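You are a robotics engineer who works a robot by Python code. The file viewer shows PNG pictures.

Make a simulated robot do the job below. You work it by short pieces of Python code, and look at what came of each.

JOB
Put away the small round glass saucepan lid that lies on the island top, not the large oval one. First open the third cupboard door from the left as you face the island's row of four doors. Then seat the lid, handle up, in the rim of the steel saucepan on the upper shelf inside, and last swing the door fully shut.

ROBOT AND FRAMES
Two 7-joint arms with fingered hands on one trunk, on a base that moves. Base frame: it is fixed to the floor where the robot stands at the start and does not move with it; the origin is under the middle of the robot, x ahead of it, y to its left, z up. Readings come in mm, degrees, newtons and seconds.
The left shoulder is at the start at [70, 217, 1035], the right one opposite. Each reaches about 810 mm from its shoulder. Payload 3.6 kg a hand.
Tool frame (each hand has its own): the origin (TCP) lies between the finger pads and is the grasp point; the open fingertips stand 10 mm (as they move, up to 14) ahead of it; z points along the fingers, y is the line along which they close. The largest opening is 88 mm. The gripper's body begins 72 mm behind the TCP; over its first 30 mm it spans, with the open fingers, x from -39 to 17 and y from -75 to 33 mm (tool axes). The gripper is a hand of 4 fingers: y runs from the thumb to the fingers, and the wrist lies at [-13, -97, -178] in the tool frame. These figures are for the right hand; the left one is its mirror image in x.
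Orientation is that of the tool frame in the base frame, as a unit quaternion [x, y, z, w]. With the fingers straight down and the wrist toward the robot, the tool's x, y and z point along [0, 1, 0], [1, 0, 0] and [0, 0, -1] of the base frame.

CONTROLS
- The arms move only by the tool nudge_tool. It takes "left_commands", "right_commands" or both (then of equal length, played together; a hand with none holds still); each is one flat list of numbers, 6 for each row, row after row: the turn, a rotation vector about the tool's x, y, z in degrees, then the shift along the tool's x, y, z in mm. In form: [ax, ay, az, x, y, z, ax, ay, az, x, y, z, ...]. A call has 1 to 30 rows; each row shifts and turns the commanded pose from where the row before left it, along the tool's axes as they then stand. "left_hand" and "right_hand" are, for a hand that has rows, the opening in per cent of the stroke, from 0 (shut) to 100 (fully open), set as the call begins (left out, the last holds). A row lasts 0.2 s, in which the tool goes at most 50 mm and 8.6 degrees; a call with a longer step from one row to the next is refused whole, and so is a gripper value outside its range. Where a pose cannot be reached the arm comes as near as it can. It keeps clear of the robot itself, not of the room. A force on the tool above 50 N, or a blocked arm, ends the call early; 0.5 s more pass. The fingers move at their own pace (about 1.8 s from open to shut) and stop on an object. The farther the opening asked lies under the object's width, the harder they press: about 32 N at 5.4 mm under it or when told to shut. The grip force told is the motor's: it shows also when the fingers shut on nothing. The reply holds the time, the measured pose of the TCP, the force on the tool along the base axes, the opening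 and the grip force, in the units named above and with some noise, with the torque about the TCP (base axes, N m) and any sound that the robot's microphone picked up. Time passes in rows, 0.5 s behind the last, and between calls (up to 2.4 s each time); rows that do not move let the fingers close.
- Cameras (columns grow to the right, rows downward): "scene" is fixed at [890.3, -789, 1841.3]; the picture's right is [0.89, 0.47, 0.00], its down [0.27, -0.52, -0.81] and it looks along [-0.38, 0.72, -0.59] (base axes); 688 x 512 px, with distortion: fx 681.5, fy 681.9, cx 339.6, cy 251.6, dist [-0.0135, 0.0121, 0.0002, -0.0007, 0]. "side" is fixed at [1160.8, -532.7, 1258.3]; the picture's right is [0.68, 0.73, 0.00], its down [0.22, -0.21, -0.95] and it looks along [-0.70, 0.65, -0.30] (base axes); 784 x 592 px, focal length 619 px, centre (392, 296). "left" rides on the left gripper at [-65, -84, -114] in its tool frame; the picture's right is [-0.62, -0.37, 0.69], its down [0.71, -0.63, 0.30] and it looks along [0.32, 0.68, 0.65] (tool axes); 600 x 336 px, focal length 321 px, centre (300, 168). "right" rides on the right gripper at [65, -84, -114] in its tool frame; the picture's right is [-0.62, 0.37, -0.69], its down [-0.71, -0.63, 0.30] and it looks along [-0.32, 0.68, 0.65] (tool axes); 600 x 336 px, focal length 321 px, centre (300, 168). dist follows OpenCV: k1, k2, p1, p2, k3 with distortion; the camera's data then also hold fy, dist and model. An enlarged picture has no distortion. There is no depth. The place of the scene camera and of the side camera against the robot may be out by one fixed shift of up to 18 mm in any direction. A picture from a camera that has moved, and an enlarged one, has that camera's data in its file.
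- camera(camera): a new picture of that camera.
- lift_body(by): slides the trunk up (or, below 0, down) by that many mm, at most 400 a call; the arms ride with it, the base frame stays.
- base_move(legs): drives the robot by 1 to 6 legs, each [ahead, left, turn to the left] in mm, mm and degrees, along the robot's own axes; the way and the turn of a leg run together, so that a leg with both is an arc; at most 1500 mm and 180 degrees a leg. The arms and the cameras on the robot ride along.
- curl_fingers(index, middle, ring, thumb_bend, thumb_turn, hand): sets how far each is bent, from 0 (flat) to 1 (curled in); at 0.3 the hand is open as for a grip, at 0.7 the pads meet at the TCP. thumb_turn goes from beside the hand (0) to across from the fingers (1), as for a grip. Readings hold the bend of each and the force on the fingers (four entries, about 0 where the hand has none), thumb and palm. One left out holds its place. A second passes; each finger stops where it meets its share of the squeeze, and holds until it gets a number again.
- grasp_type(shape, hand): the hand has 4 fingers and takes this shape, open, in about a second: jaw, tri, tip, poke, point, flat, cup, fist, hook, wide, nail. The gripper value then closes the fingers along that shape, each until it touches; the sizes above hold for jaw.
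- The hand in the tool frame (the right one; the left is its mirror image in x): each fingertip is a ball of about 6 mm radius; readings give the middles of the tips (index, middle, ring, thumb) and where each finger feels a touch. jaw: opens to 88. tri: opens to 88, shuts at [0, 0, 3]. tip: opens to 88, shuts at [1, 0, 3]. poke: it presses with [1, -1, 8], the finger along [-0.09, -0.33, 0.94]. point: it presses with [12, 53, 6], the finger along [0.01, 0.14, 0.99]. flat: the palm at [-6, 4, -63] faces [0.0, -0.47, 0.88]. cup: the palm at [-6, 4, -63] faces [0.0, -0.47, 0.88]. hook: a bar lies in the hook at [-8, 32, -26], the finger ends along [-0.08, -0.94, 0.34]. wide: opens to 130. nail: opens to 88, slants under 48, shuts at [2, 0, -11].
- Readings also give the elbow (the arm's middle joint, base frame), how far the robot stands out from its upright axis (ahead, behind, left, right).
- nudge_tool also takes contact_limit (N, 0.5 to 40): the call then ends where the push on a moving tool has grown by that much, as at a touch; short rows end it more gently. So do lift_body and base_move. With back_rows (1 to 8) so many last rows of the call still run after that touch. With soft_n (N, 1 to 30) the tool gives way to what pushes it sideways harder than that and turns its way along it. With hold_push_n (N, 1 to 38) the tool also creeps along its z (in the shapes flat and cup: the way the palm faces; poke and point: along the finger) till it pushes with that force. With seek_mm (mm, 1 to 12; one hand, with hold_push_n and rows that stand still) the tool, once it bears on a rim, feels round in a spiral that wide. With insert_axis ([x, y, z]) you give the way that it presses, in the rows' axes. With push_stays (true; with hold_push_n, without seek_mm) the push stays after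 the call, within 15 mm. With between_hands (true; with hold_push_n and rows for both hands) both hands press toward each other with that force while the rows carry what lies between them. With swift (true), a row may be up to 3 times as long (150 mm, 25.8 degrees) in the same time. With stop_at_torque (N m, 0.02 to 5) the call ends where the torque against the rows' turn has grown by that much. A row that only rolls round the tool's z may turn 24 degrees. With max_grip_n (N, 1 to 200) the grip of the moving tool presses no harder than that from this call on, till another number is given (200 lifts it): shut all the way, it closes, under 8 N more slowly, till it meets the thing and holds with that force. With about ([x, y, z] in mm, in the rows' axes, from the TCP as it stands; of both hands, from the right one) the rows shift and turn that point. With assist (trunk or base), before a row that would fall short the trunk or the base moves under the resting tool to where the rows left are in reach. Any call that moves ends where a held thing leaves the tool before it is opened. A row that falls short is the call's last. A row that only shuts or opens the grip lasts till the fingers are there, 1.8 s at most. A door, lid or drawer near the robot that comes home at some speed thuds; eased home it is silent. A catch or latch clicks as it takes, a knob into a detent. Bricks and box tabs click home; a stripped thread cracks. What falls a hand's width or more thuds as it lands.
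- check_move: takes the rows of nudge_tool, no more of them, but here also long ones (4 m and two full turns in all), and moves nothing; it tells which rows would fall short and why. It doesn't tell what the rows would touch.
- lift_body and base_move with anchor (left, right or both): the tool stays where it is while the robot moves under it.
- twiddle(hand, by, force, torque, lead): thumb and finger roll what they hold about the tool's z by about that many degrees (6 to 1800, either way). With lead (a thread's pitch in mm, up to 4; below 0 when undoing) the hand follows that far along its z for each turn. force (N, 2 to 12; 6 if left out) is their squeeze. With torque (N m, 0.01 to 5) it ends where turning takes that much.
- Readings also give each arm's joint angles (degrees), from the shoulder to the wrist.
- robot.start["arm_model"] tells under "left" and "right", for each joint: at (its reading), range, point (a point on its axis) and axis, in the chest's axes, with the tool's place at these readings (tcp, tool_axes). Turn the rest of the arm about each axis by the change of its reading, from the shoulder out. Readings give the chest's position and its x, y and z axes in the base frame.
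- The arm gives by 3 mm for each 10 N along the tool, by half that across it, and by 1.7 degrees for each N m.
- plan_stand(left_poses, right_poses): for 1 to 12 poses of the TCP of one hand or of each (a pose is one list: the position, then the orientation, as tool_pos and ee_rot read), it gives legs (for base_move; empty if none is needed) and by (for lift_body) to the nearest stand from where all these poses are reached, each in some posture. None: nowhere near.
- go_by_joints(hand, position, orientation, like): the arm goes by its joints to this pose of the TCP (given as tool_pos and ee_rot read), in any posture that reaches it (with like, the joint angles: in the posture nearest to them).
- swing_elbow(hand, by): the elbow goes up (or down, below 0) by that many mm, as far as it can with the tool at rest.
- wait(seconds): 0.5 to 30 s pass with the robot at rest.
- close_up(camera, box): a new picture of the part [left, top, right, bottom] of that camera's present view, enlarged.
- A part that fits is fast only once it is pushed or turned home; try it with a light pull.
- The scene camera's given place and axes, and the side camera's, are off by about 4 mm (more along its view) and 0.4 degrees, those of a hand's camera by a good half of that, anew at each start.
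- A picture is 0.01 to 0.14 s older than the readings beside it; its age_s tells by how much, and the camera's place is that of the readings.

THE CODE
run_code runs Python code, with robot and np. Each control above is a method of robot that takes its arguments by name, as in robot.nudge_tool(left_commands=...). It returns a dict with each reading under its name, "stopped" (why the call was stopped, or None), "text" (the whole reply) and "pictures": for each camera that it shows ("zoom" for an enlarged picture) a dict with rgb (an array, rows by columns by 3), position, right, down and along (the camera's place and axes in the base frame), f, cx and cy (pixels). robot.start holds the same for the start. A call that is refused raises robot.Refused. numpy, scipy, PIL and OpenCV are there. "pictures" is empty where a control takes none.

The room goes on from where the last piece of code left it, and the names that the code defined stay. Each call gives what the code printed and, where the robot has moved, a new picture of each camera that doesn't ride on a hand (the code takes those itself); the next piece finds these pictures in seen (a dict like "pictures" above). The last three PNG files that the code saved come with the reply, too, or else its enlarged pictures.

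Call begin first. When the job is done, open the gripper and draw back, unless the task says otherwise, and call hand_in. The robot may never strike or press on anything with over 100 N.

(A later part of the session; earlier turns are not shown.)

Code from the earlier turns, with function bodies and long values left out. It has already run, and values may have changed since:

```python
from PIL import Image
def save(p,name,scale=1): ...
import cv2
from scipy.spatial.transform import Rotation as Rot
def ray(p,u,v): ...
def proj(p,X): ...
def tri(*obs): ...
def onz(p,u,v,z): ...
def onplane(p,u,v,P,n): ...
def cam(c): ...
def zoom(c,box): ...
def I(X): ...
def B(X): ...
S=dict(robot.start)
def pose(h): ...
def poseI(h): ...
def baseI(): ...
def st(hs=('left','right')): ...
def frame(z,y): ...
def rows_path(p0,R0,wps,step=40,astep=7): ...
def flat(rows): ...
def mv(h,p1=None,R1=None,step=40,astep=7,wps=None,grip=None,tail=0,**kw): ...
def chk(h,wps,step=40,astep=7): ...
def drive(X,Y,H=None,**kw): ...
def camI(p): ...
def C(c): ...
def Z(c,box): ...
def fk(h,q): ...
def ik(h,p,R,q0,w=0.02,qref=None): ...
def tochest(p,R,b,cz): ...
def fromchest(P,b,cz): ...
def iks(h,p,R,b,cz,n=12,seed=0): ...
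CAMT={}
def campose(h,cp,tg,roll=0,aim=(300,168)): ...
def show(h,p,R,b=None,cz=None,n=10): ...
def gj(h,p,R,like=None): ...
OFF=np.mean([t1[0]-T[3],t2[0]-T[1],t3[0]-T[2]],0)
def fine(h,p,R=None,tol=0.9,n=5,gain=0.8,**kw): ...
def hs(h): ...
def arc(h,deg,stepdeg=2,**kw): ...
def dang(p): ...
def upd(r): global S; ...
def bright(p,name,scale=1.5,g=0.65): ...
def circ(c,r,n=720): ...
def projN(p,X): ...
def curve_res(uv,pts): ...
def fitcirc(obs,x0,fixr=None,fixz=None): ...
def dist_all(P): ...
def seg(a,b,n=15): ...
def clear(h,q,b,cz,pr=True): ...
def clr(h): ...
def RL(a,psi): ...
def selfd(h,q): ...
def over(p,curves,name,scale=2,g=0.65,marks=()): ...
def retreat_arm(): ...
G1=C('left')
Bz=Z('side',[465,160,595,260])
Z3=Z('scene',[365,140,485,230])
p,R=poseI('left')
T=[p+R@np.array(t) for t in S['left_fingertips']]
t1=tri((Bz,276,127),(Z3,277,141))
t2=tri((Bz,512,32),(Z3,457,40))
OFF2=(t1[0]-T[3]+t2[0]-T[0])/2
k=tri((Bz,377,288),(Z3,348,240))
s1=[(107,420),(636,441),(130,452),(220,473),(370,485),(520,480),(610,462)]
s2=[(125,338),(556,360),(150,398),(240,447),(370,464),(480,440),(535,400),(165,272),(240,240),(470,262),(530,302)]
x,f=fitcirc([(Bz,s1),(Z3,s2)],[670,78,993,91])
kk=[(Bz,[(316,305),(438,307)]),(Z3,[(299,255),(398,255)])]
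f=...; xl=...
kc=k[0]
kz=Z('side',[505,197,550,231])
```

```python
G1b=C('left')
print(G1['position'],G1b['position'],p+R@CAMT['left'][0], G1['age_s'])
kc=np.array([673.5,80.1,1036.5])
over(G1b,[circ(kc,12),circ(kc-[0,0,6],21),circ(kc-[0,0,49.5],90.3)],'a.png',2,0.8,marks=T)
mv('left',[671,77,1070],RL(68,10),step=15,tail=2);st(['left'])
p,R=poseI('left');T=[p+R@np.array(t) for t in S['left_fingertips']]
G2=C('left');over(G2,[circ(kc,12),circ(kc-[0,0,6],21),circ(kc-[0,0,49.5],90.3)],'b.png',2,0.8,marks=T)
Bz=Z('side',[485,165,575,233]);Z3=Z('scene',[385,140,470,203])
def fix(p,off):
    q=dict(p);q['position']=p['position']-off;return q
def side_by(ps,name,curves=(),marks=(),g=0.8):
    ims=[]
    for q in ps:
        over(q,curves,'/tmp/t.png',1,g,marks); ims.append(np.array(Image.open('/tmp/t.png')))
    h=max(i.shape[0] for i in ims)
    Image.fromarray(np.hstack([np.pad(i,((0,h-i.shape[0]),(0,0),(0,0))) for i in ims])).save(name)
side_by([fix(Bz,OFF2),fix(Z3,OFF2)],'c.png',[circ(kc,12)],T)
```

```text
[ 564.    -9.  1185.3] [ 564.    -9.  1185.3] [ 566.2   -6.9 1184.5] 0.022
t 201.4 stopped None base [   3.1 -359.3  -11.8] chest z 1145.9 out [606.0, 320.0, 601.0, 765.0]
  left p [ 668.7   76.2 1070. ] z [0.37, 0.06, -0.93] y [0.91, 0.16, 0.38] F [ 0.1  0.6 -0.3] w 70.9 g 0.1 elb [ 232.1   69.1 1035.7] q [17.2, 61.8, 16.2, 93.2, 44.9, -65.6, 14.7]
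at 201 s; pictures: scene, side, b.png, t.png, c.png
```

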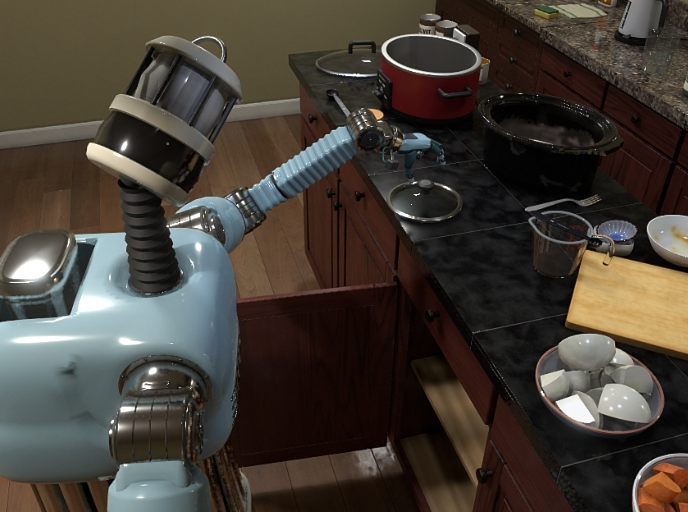

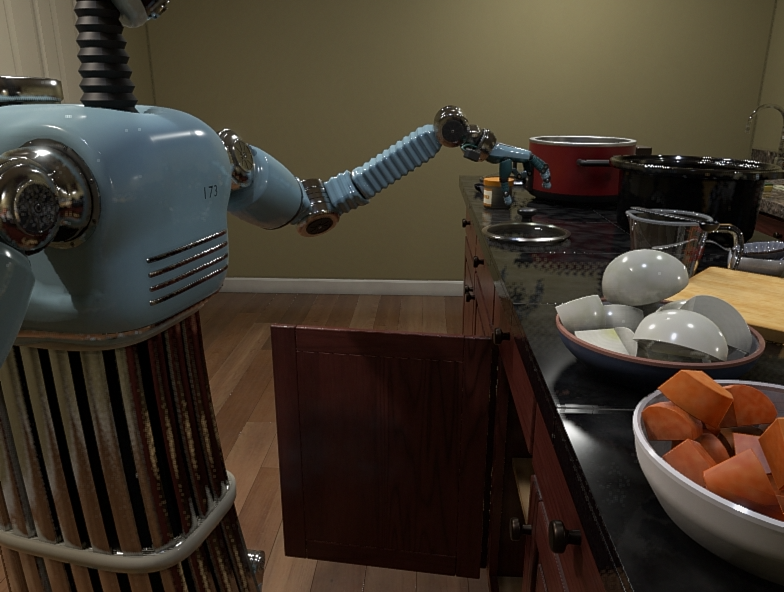

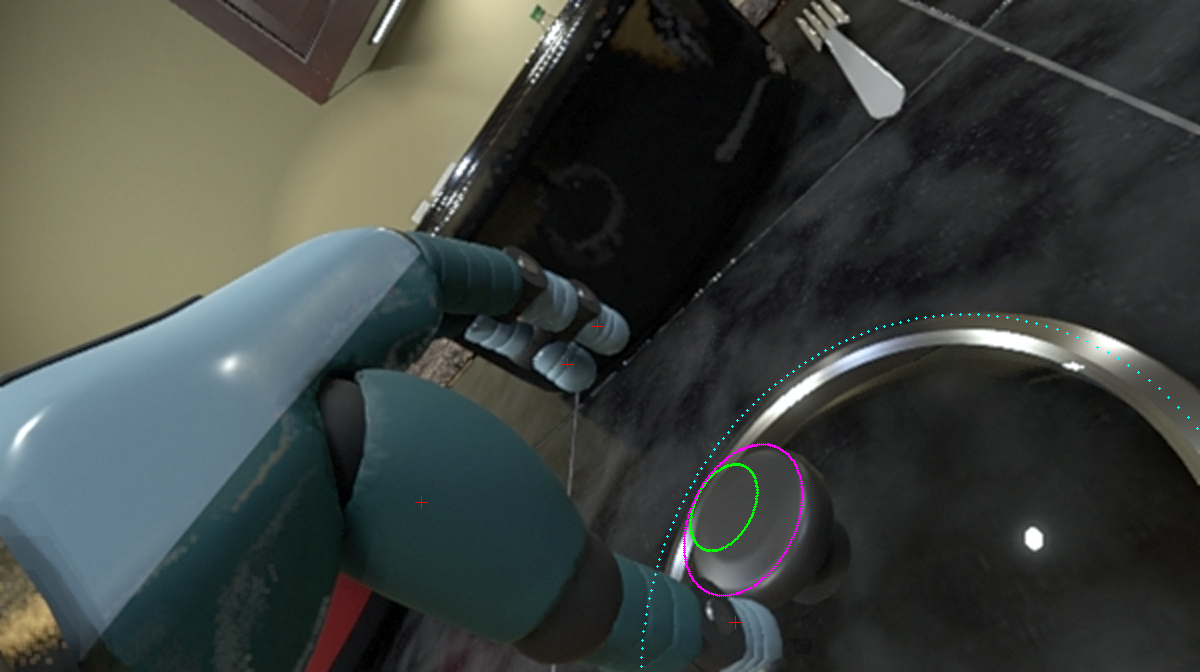

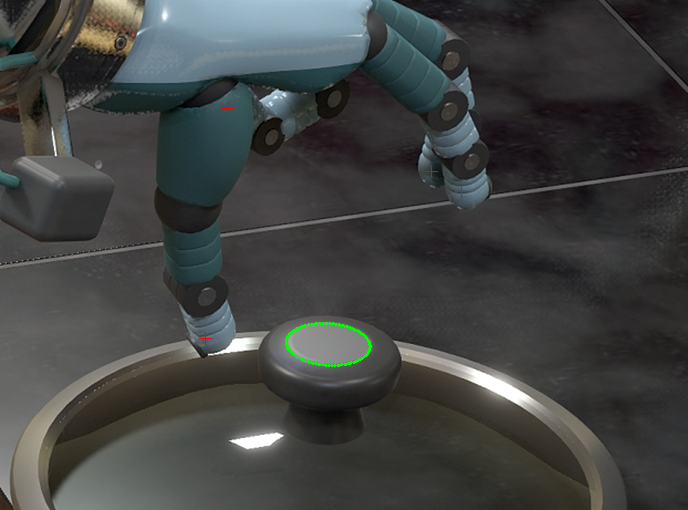

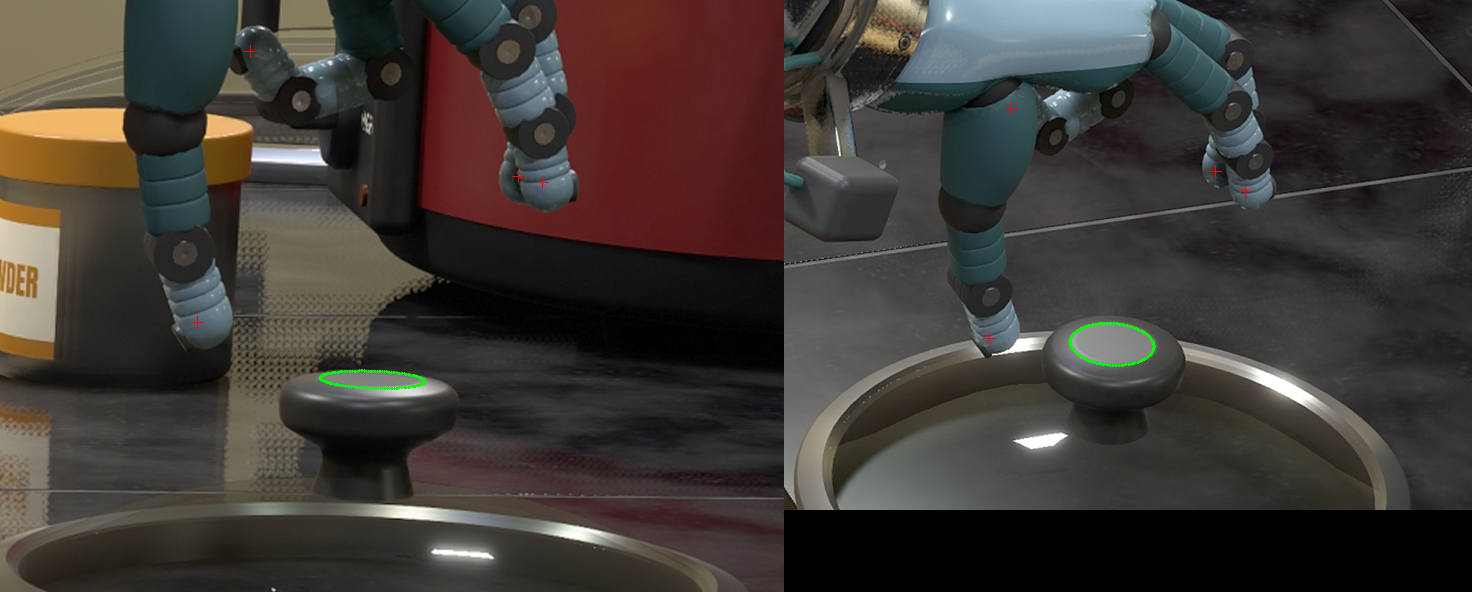

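```python
def cam(c):
    r=robot.camera(camera=c); 
    if 'left_tool_pos' in r: upd(r)
    return r['pictures'][c]
def settle(t=0.5): return upd(robot.wait(seconds=t))
def side_by(ps,name,curves=(),marks=(),g=0.8):
    ims=[]
    for q in ps:
        im=(255*(q['rgb']/255.)**g).astype(np.uint8).copy()
        cols=[(0,255,0),(255,0,255),(0,255,255),(255,255,0)]
        for j,X in enumerate(curves):
            for u in projN(q,X)[::6]:
                if np.abs(u).max()<5000: cv2.circle(im,(int(round(u[0])),int(round(u[1]))),1,cols[j%4],-1)
        for X in marks:
            u=proj(q,X); cv2.drawMarker(im,(int(u[0]),int(u[1])),(255,0,0),cv2.MARKER_CROSS,12,1)
        ims.append(im)
    h=max(i.shape[0] for i in ims)
    Image.fromarray(np.hstack([np.pad(i,((0,h-i.shape[0]),(0,0),(0,0))) for i in ims])).save(name)
def tips(h):
    p,R=poseI(h);return [p+R@np.array(t) for t in S[h+'_fingertips']]
def fine(h,p,R=None,tol=0.9,n=5,gain=0.7,**kw):
    p=np.array(p,float)
    for i in range(n):
        settle()
        p0,R0=poseI(h); R1=R0 if R is None else R
        e=p-p0; rv=Rot.from_matrix(R0.T@R1).as_rotvec()
        if np.linalg.norm(e)<tol and np.degrees(np.linalg.norm(rv))<0.6: break
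        r=mv(h,p0+gain*e,R0@Rot.from_rotvec(gain*rv).as_matrix(),step=10,astep=4,**kw)
        if r['stopped']: break
    else: settle()
    print('fine',h,i,poseI(h)[0]-p)
settle();T=tips('left');st(['left'])
t1=tri((Bz,203,322),(Z3,211,334));t2=tri((Bz,548,184),(Z3,467,188));print(t1[0]-T[3],t1[1],t2[0]-T[0],t2[1])
RG=RL(73,10)
mv('left',[671,78,1056],RG,step=10,astep=3,grip=66);fine('left',[671.5,78,1050],RG)
Bz=Z('side',[490,180,565,237]);Z3=Z('scene',[395,150,460,198]);T=tips('left');print(T,S['left_gripper_width'])
side_by([fix(Bz,OFF),fix(Z3,OFF)],'c.png',[],T)
G3=C('left');over(G3,[],'b.png',2,0.8,marks=T)
```

```text
t 201.9 stopped None base [   3.  -359.4  -11.8] chest z 1145.9 out [606.0, 320.0, 601.0, 765.0]
  left p [ 668.8   76.3 1069.9] z [0.37, 0.06, -0.93] y [0.91, 0.16, 0.37] F [ 0.6  0.  -0.5] w 70.9 g 0.1 elb [ 234.4   64.4 1036.4] q [17.3, 61.9, 16.1, 93.1, 44.9, -65.6, 14.7]
[-1.9 -1.5  7.6] [0.4 0.4] [-1.8 -1.6  7.3] [0.5 0.5]
fine left 4 [-0.4 -0.9  1.3]
[array([ 706.2,   76.1, 1059.4]), array([ 702.7,   89.5, 1058.8]), array([ 648. ,   95. , 1092.8]), array([ 639.1,   71. , 1038.2])] 59.0
at 208 s; pictures: scene, side, c.png, b.png
```

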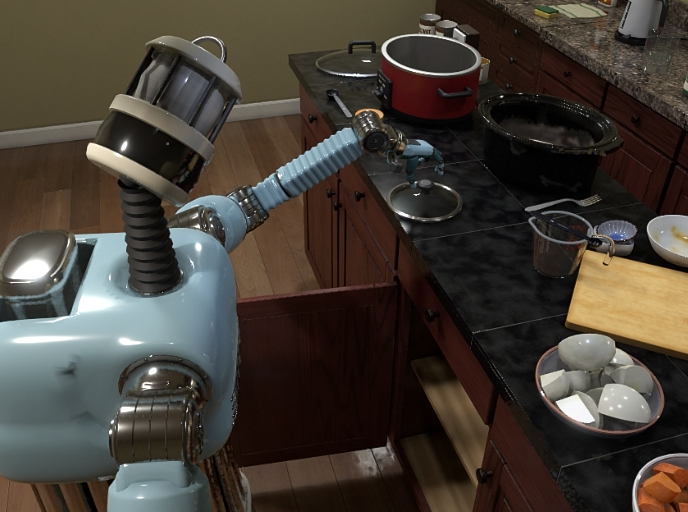

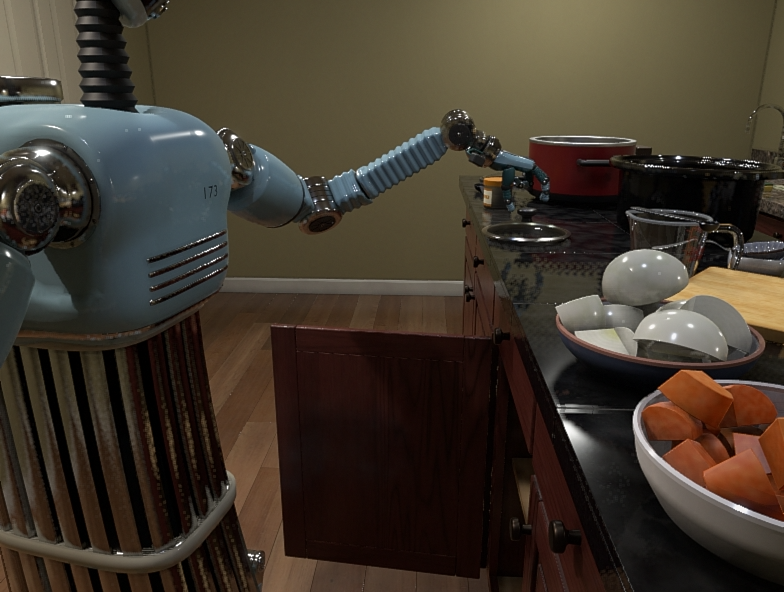

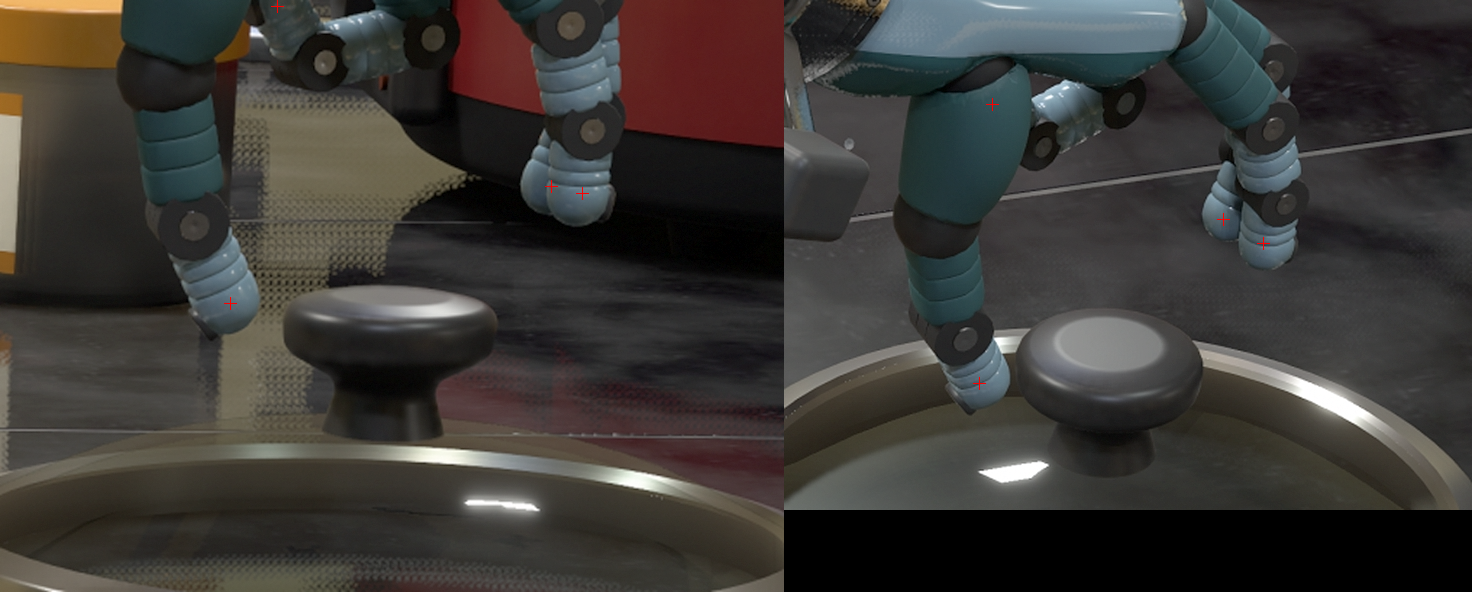

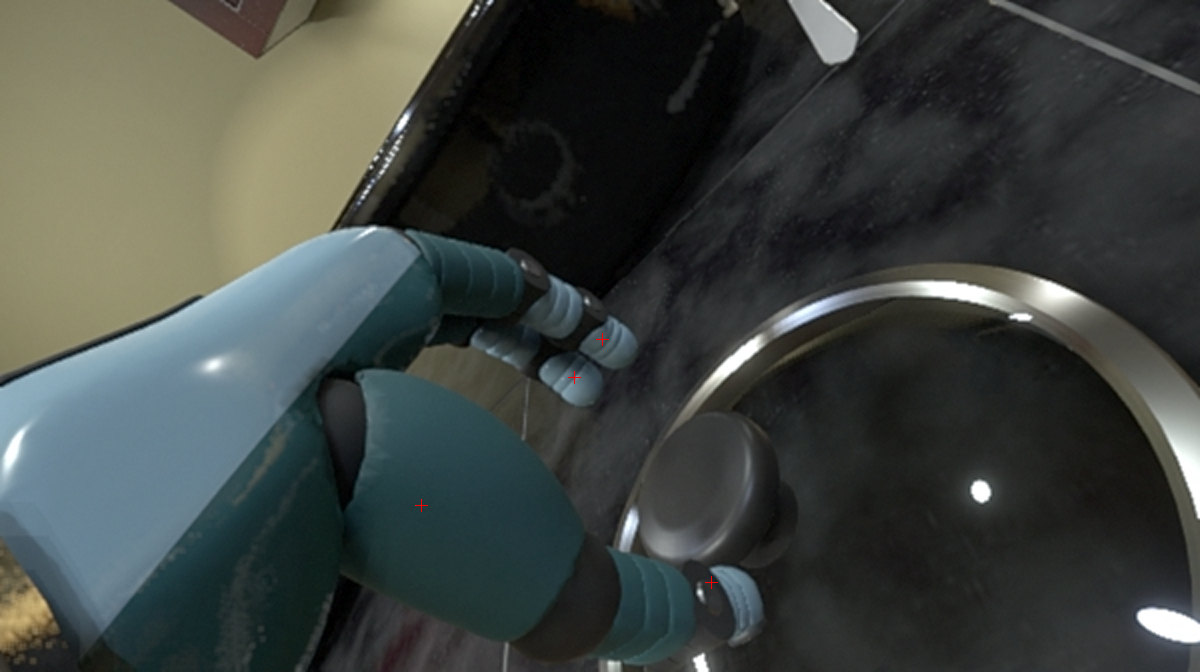

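```python
p,R=poseI('left')
k=tri((fix(Bz,OFF),391,296),(fix(Z3,OFF),325,341));print(k,R.T@(k[0]-p))
k2=tri((fix(Bz,OFF),391,296),(fix(Z3,OFF),325,341),(G3,687/2,478/2));print(k2,R.T@(k2[0]-p))
print(tri((fix(Bz,OFF),229,303),(fix(Z3,OFF),196,381))[0]-T[3],tri((fix(Bz,OFF),580,195),(fix(Z3,OFF),483,243))[0]-T[0])
KN=(k[0]+k2[0])/2
fw=np.array([np.cos(np.radians(10)),np.sin(np.radians(10)),0])
r=mv('left',KN+1.5*fw+[0,0,-3],RG,step=4,contact_limit=2.5);st(['left']);hs('left')
fine('left',KN+2.5*fw+[0,0,-9.5],RG,contact_limit=2.5,n=4);st(['left']);hs('left')
def look(name='c.png',sb=[490,180,565,237],cb=[395,150,460,198],curves=()):
    global Bz,Z3,T
    Bz=fix(Z('side',sb),OFF);Z3=fix(Z('scene',cb),OFF);T=tips('left');side_by([Bz,Z3],name,curves,T)
look();G3=C('left');over(G3,[],'b.png',2,0.8,marks=T)
```

```text
(array([ 671.6,   77.9, 1039.1]), array([0.7, 0.7])) [ 0.7 -3.  11.8]
(array([ 669.8,   74.5, 1039.1]), array([0.7, 2.4, 3. ])) [-2.4 -5.3 11.1]
[-0.1  0.1  0.2] [-0.1 -0.7  0.1]
t 209.6 stopped None base [   3.1 -359.3  -11.8] chest z 1145.9 out [606.0, 320.0, 604.0, 765.0]
  left p [ 671.    78.  1035.7] z [0.28, 0.05, -0.96] y [0.94, 0.16, 0.29] F [0.6 0.2 0.3] w 59.0 g 0.0 elb [ 238.6   64.7 1036.7] q [18.7, 61.7, 11.9, 89.4, 45.9, -66.5, 13.9]
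   tips [[-7.1, 35.3, 2.5], [6.7, 34.0, 2.7], [21.6, -6.4, -45.5], [-0.4, -35.0, 2.8]] ff [0.1, 0.0, 0.0, 0.1, 0.1, 0.0] touch None M [-0.03, -0.0, 0.01]
fine left 3 [-0.  -0.2  0.3]
t 213.4 stopped None base [   3.1 -359.3  -11.8] chest z 1145.8 out [608.0, 320.0, 603.0, 765.0]
  left p [ 673.1   76.4 1029.9] z [0.29, 0.05, -0.96] y [0.94, 0.16, 0.29] F [-0.6 -0.6 -0.4] w 56.1 g 0.0 elb [ 234.6   62.5 1032. ] q [18.0, 61.0, 12.1, 89.5, 45.3, -65.5, 14.1]
   tips [[-7.1, 35.3, 2.5], [6.7, 34.0, 2.7], [21.6, -6.4, -45.5], [-0.4, -35.9, 2.2]] ff [0.0, 0.0, 0.1, 0.1, 0.4, 0.1] touch [None, None, None, [0.3, -38.8, 9.1]] M [-0.0, 0.01, -0.01]
at 213 s; pictures: scene, side, c.png, b.png
```

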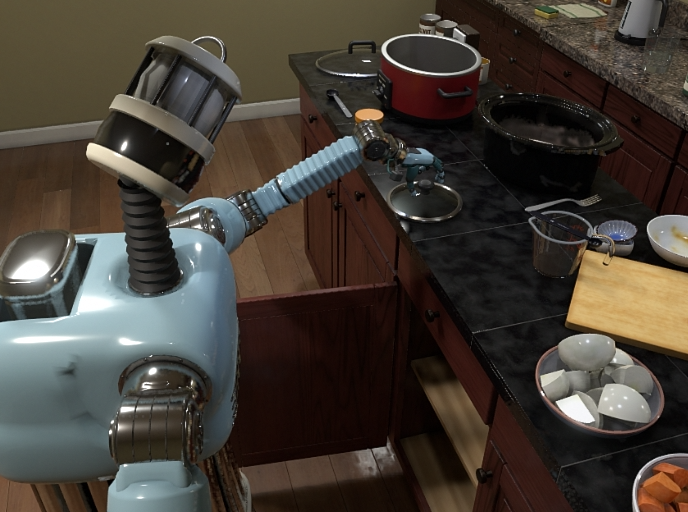

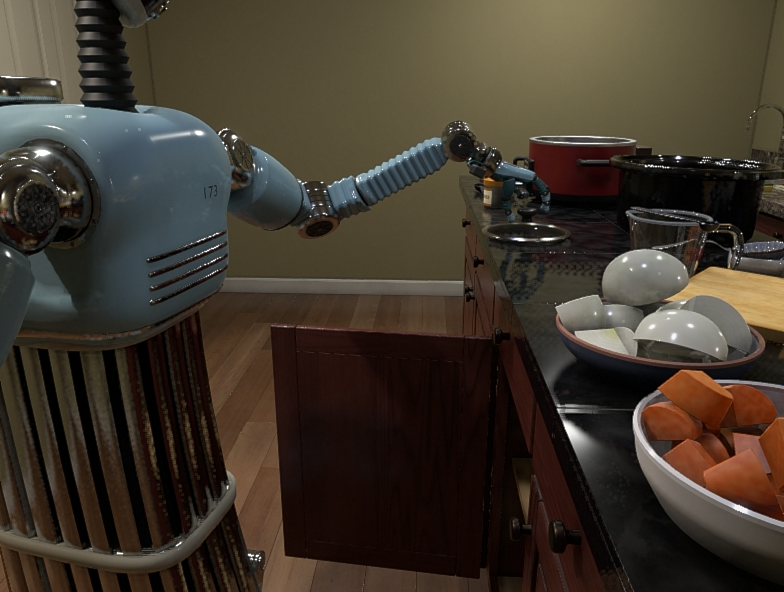

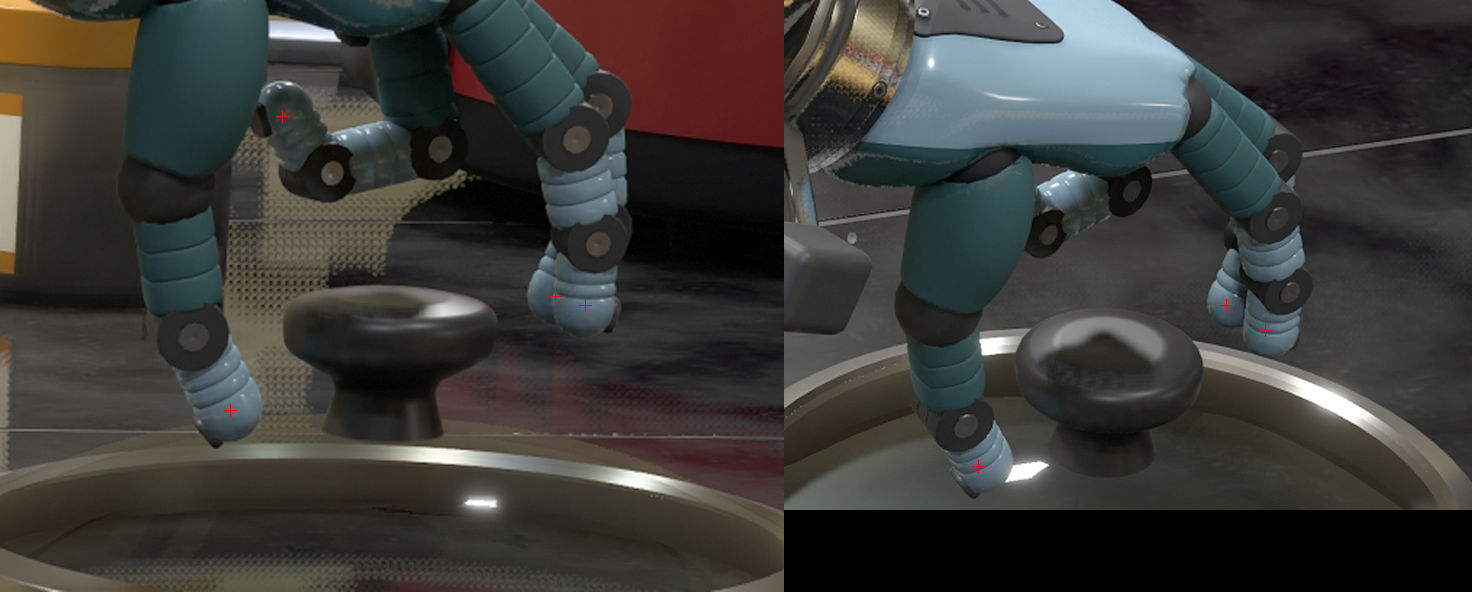

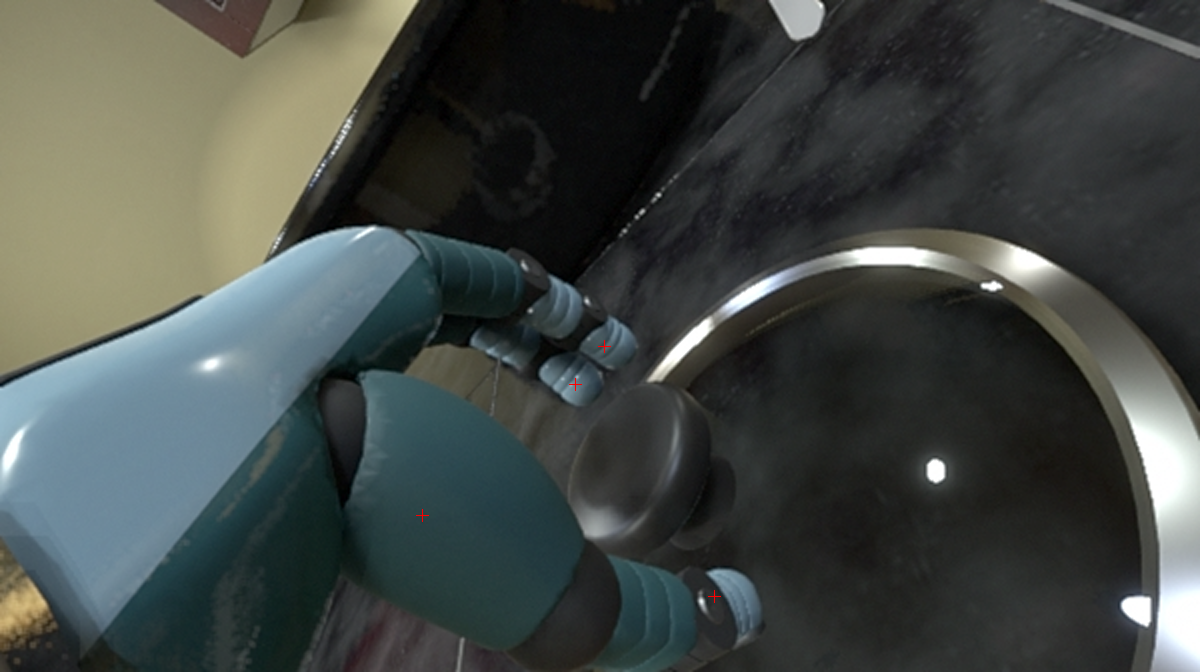

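```python
settle();st(['left']);p,R=poseI('left');print(G3['position']-(p+R@CAMT['left'][0]))
r=upd(robot.nudge_tool(left_commands=[0]*6,left_hand=0,max_grip_n=6));settle();st(['left']);hs('left')
look();G4=C('left');over(G4,[],'b.png',2,0.8,marks=T)
```

```text
t 213.9 stopped None base [   3.1 -359.3  -11.8] chest z 1145.9 out [607.0, 320.0, 602.0, 765.0]
  left p [ 672.9   76.1 1030.3] z [0.29, 0.05, -0.96] y [0.94, 0.16, 0.3] F [ 0.9 -0.1  0.9] w 59.2 g 0.0 elb [ 234.6   62.5 1032. ] q [17.9, 61.0, 12.1, 89.6, 45.3, -65.5, 14.1]
[0.8 0.1 1.1]
t 215.9 stopped None base [   3.1 -359.3  -11.8] chest z 1146.4 out [602.0, 320.0, 602.0, 765.0]
  left p [ 672.5   75.7 1031. ] z [0.29, 0.05, -0.96] y [0.94, 0.16, 0.29] F [-2.  -0.   1.5] w 32.1 g 6.4 elb [ 234.7   65.2 1032.3] q [18.0, 61.1, 12.1, 89.6, 45.4, -65.7, 14.1]
   tips [[-8.0, 23.7, 3.9], [7.2, 23.7, 4.0], [21.6, -6.4, -45.5], [-0.5, -23.6, 2.1]] ff [0.5, 0.6, 0.0, 0.1, 4.0, 0.0] touch [[-6.4, 18.8, 4.3], [5.6, 18.9, 4.4], None, [-0.6, -24.6, 7.4]] M [0.01, 0.04, 0.01]
at 216 s; pictures: scene, side, c.png, b.png
```

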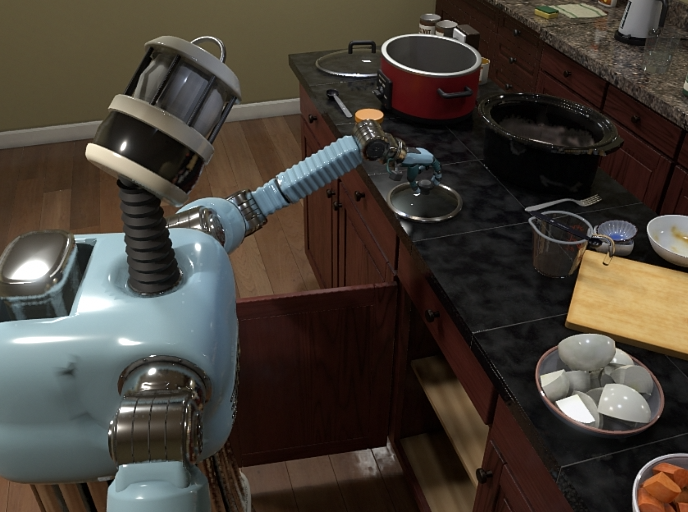

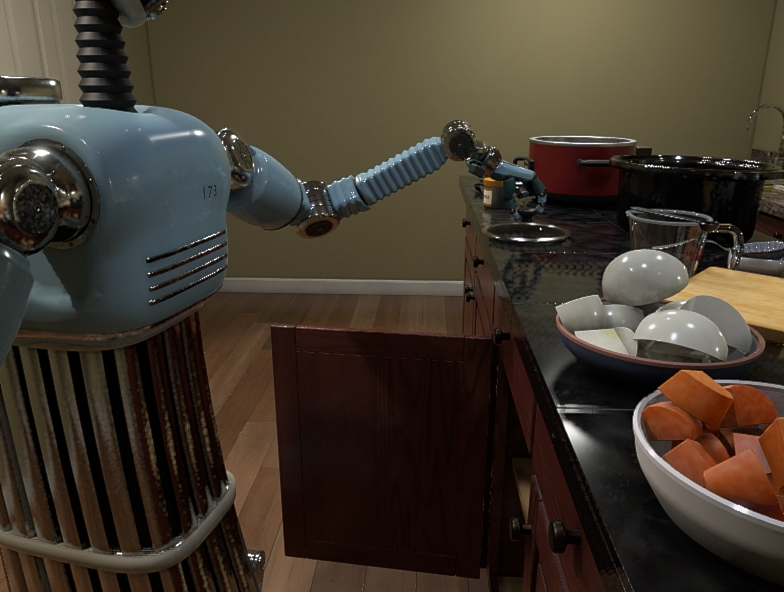

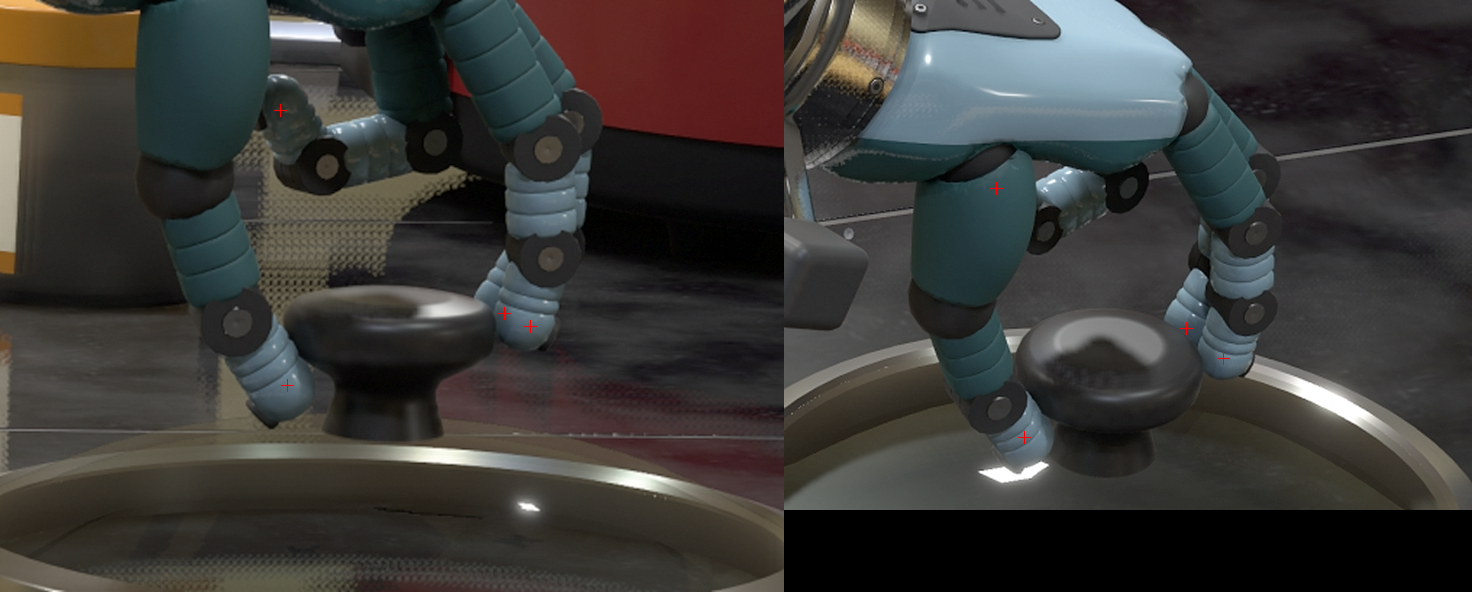

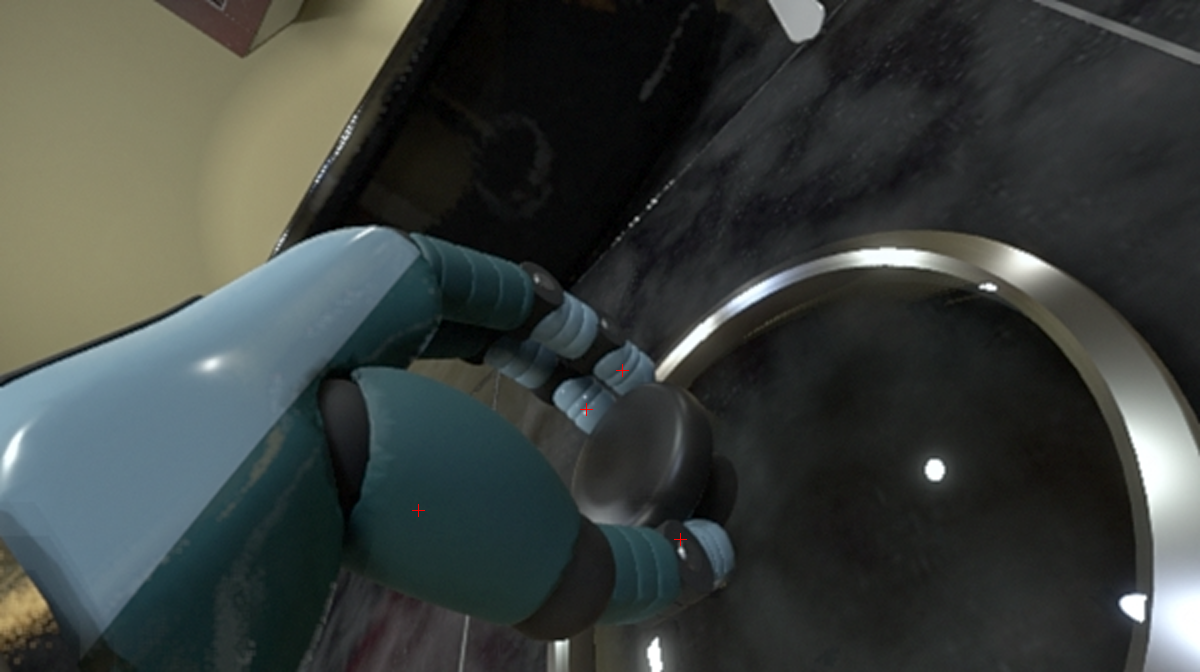

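```python
GREST=G4; POSE_REST=poseI('left')
r=upd(robot.nudge_tool(left_commands=[0]*12,left_hand=0,max_grip_n=14));settle();st(['left']);hs('left')
look('a.png')
p,R=poseI('left');r=mv('left',p+[0,0,8],R,step=2);settle(1);st(['left']);hs('left');print(I(S['left_mean force']))
look('c.png',sb=[470,175,590,266],cb=[380,150,475,230]);G5=C('left');over(G5,[],'b.png',2,0.8,marks=T)
```

```text
t 217.3 stopped None base [   3.1 -359.3  -11.8] chest z 1145.5 out [603.0, 320.0, 601.0, 765.0]
  left p [ 673.6   76.4 1030.3] z [0.29, 0.05, -0.95] y [0.94, 0.16, 0.3] F [-1.8 -0.8 -0.2] w 32.3 g 14.2 elb [ 236.4   67.4 1030.5] q [17.8, 60.9, 12.2, 89.6, 45.2, -65.4, 14.2]
   tips [[-7.8, 21.2, 2.6], [8.5, 21.9, 2.9], [21.8, -3.9, -54.7], [0.2, -20.7, 2.0]] ff [6.0, 5.9, 0.0, 0.0, 16.9, 0.1] touch [[-5.9, 18.1, 2.3], [6.6, 19.1, 3.8], None, [-0.1, -21.1, -0.4]] M [0.03, -0.07, 0.05]
t 219.4 stopped None base [   3.1 -359.3  -11.8] chest z 1147.9 out [604.0, 320.0, 601.0, 764.0]
  left p [ 674.6   76.  1037.4] z [0.29, 0.05, -0.96] y [0.94, 0.16, 0.3] F [ 0.5 -0.5 -3. ] w 31.4 g 14.0 elb [ 239.2   64.7 1035.8] q [19.4, 61.5, 11.5, 89.4, 45.7, -66.4, 14.2]
   tips [[-7.8, 21.2, 2.6], [8.5, 21.9, 2.9], [21.8, -3.9, -54.7], [0.2, -20.7, 2.0]] ff [5.0, 4.9, 0.0, 0.0, 15.4, 0.0] touch [[-6.0, 17.7, 4.2], [6.5, 19.2, 4.6], None, [0.0, -20.0, -1.4]] M [-0.01, -0.04, 0.0]
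[ 0.1 -0.1 -2.7]
at 219 s; pictures: scene, side, a.png, c.png, b.png
```

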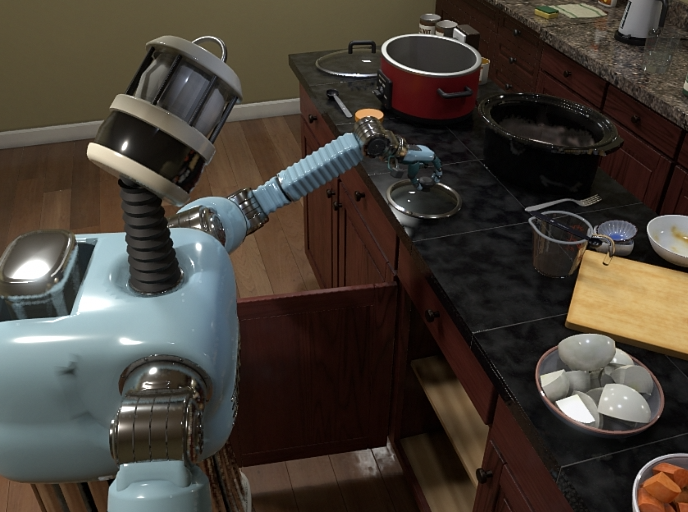

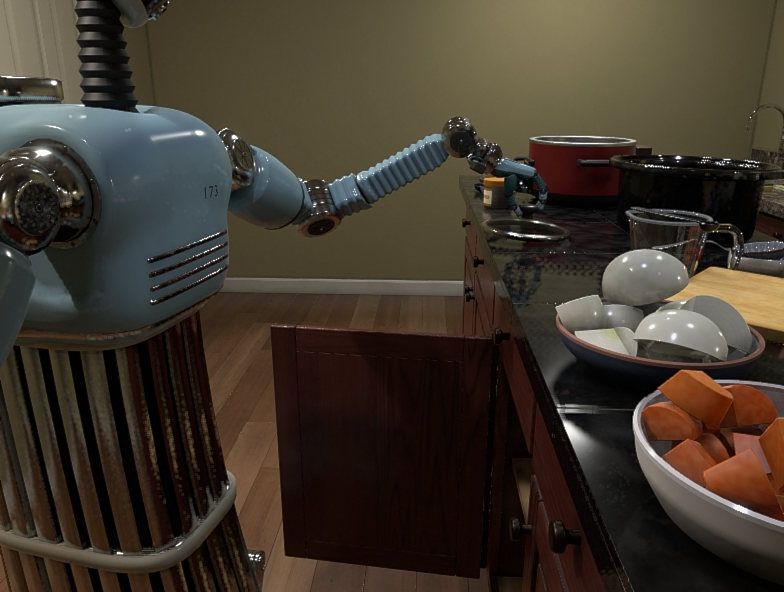

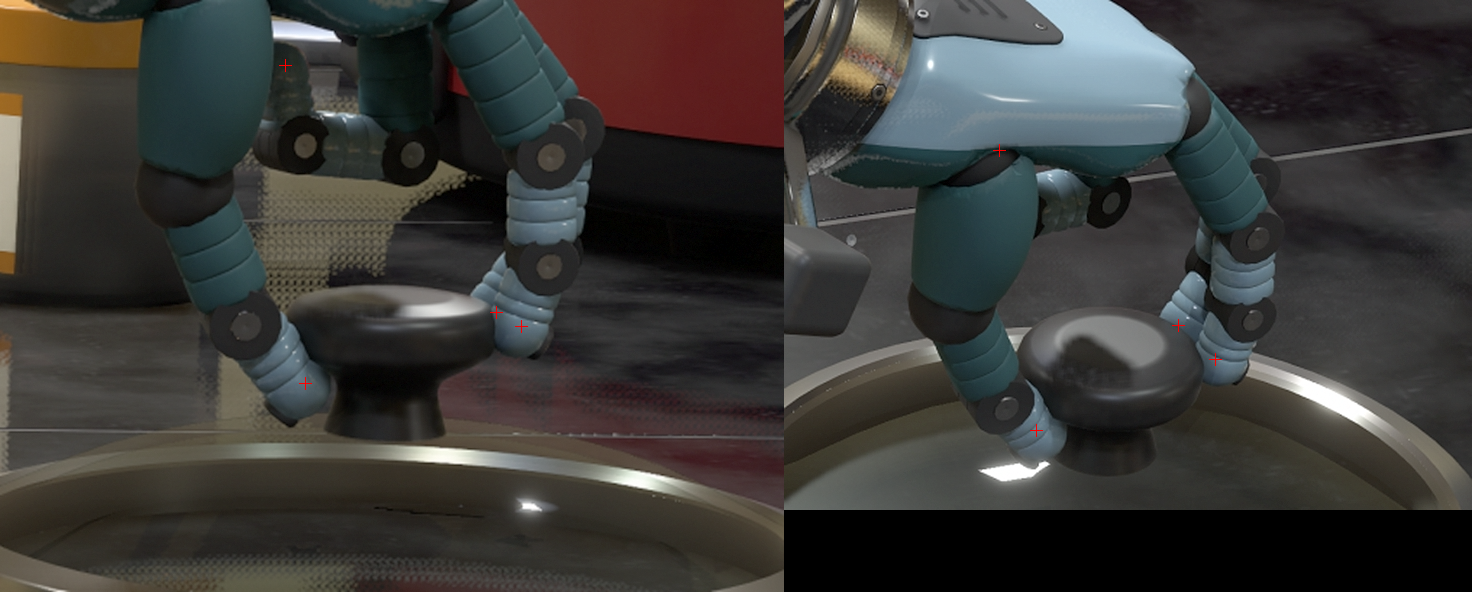

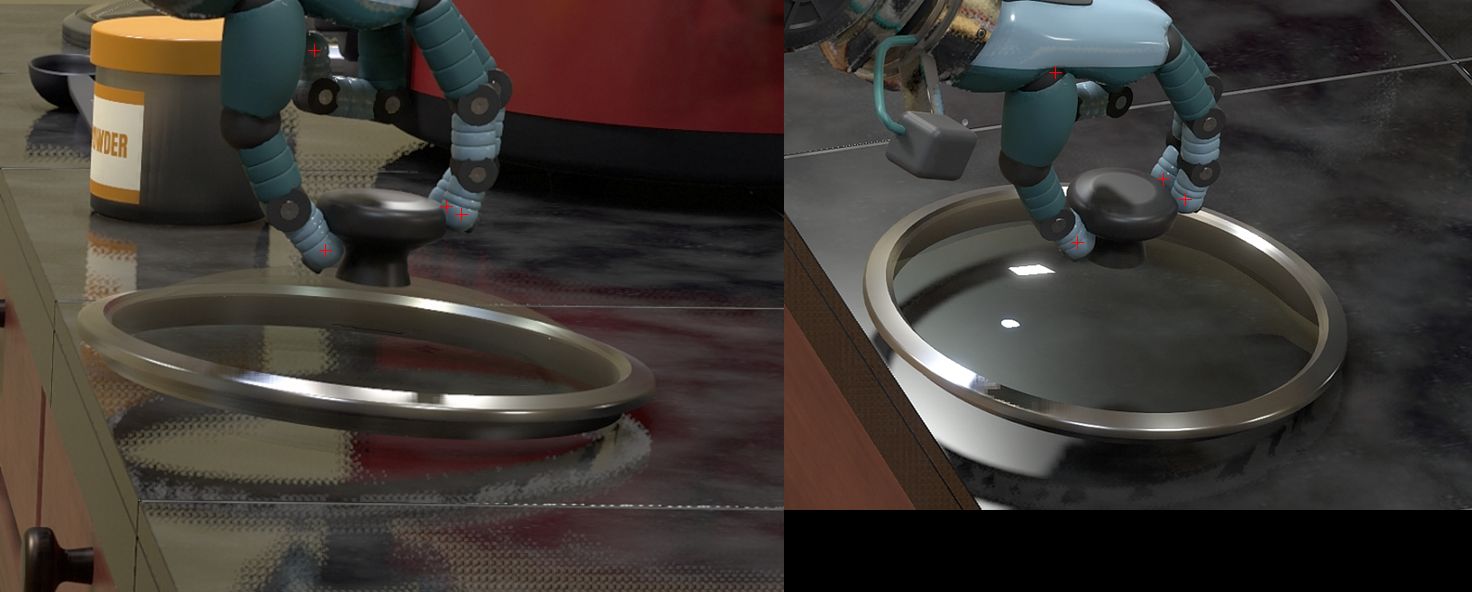

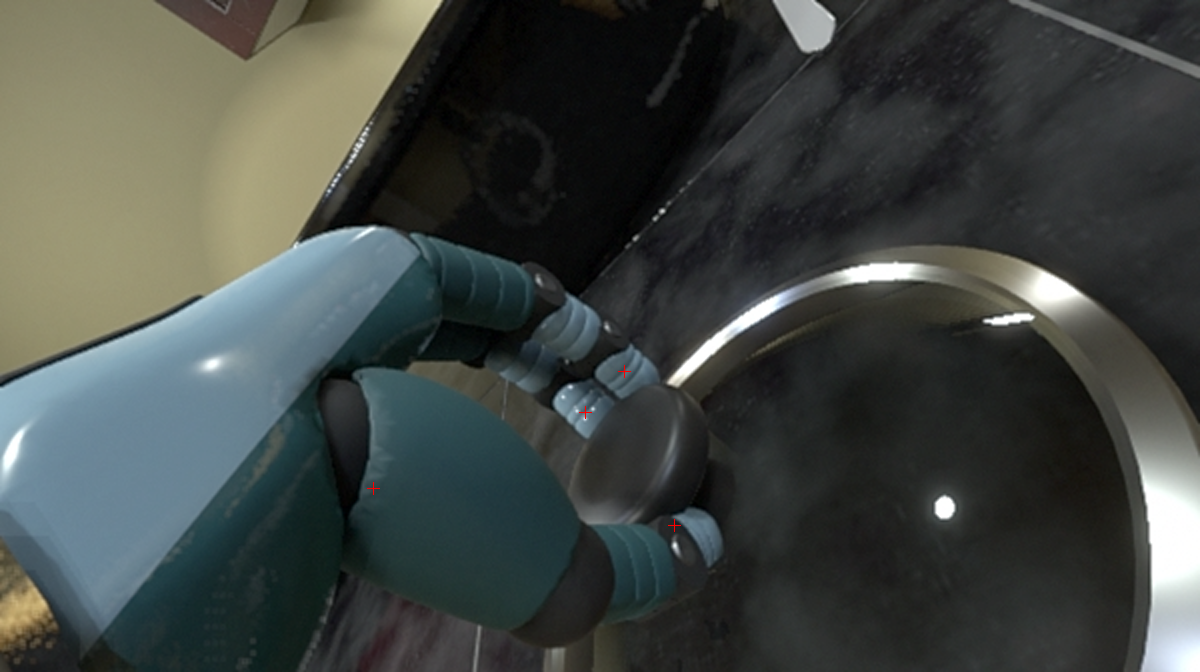

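```python
p,R=poseI('left');r=mv('left',p+[0,0,10],R,step=2);settle(1);st(['left']);hs('left');print(I(S['left_mean force']))
G6=C('left');look('a.png',sb=[470,175,590,266],cb=[380,150,475,230])
settle(15);st(['left']);hs('left');print(I(S['left_mean force']))
G7=C('left');look('c.png',sb=[470,175,590,266],cb=[380,150,475,230])
def blend(a,b,name,scale=2):
    ga=cv2.cvtColor(a['rgb'],cv2.COLOR_RGB2GRAY);gb=cv2.cvtColor(b['rgb'],cv2.COLOR_RGB2GRAY)
    im=np.dstack([ga,gb,gb]);im=(255*(im/255.)**0.7).astype(np.uint8)
    Image.fromarray(cv2.resize(im,None,fx=scale,fy=scale,interpolation=cv2.INTER_CUBIC)).save(name)
blend(G6,G7,'b.png')
```

```text
t 221.8 stopped None base [   3.1 -359.3  -11.8] chest z 1147.9 out [603.0, 320.0, 601.0, 764.0]
  left p [ 674.4   75.7 1047.5] z [0.29, 0.05, -0.96] y [0.94, 0.16, 0.3] F [ 0.6 -0.5 -2.9] w 31.4 g 14.3 elb [ 243.    64.9 1040.1] q [21.0, 62.1, 10.9, 89.2, 46.2, -67.4, 14.1]
   tips [[-7.8, 21.2, 2.6], [8.5, 21.9, 2.9], [21.8, -3.9, -54.7], [0.2, -20.7, 2.0]] ff [5.1, 5.0, 0.1, 0.1, 15.5, 0.0] touch [[-7.0, 17.9, 4.9], [6.5, 19.4, 3.7], None, [-0.3, -19.8, 0.2]] M [0.0, -0.01, 0.0]
[-0.  -0.1 -2.8]
t 236.8 stopped None base [   3.1 -359.3  -11.8] chest z 1147.9 out [603.0, 321.0, 601.0, 764.0]
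  left p [ 674.4   75.7 1047.5] z [0.29, 0.05, -0.96] y [0.94, 0.16, 0.3] F [-1.1  0.2 -2.2] w 30.6 g 14.0 elb [ 243.    64.9 1040.1] q [21.0, 62.1, 10.9, 89.2, 46.2, -67.4, 14.1]
   tips [[-7.4, 20.0, 2.5], [6.8, 22.0, 2.8], [21.8, -2.9, -55.6], [0.2, -20.7, 2.0]] ff [5.9, 4.5, 0.0, 0.0, 19.3, 0.0] touch [[-6.0, 17.0, 4.2], [6.7, 17.8, 4.1], None, [0.4, -21.1, 0.4]] M [-0.01, -0.01, -0.01]
[ 0.1  0.  -2.9]
at 237 s; pictures: scene, side, a.png, c.png, b.png
```

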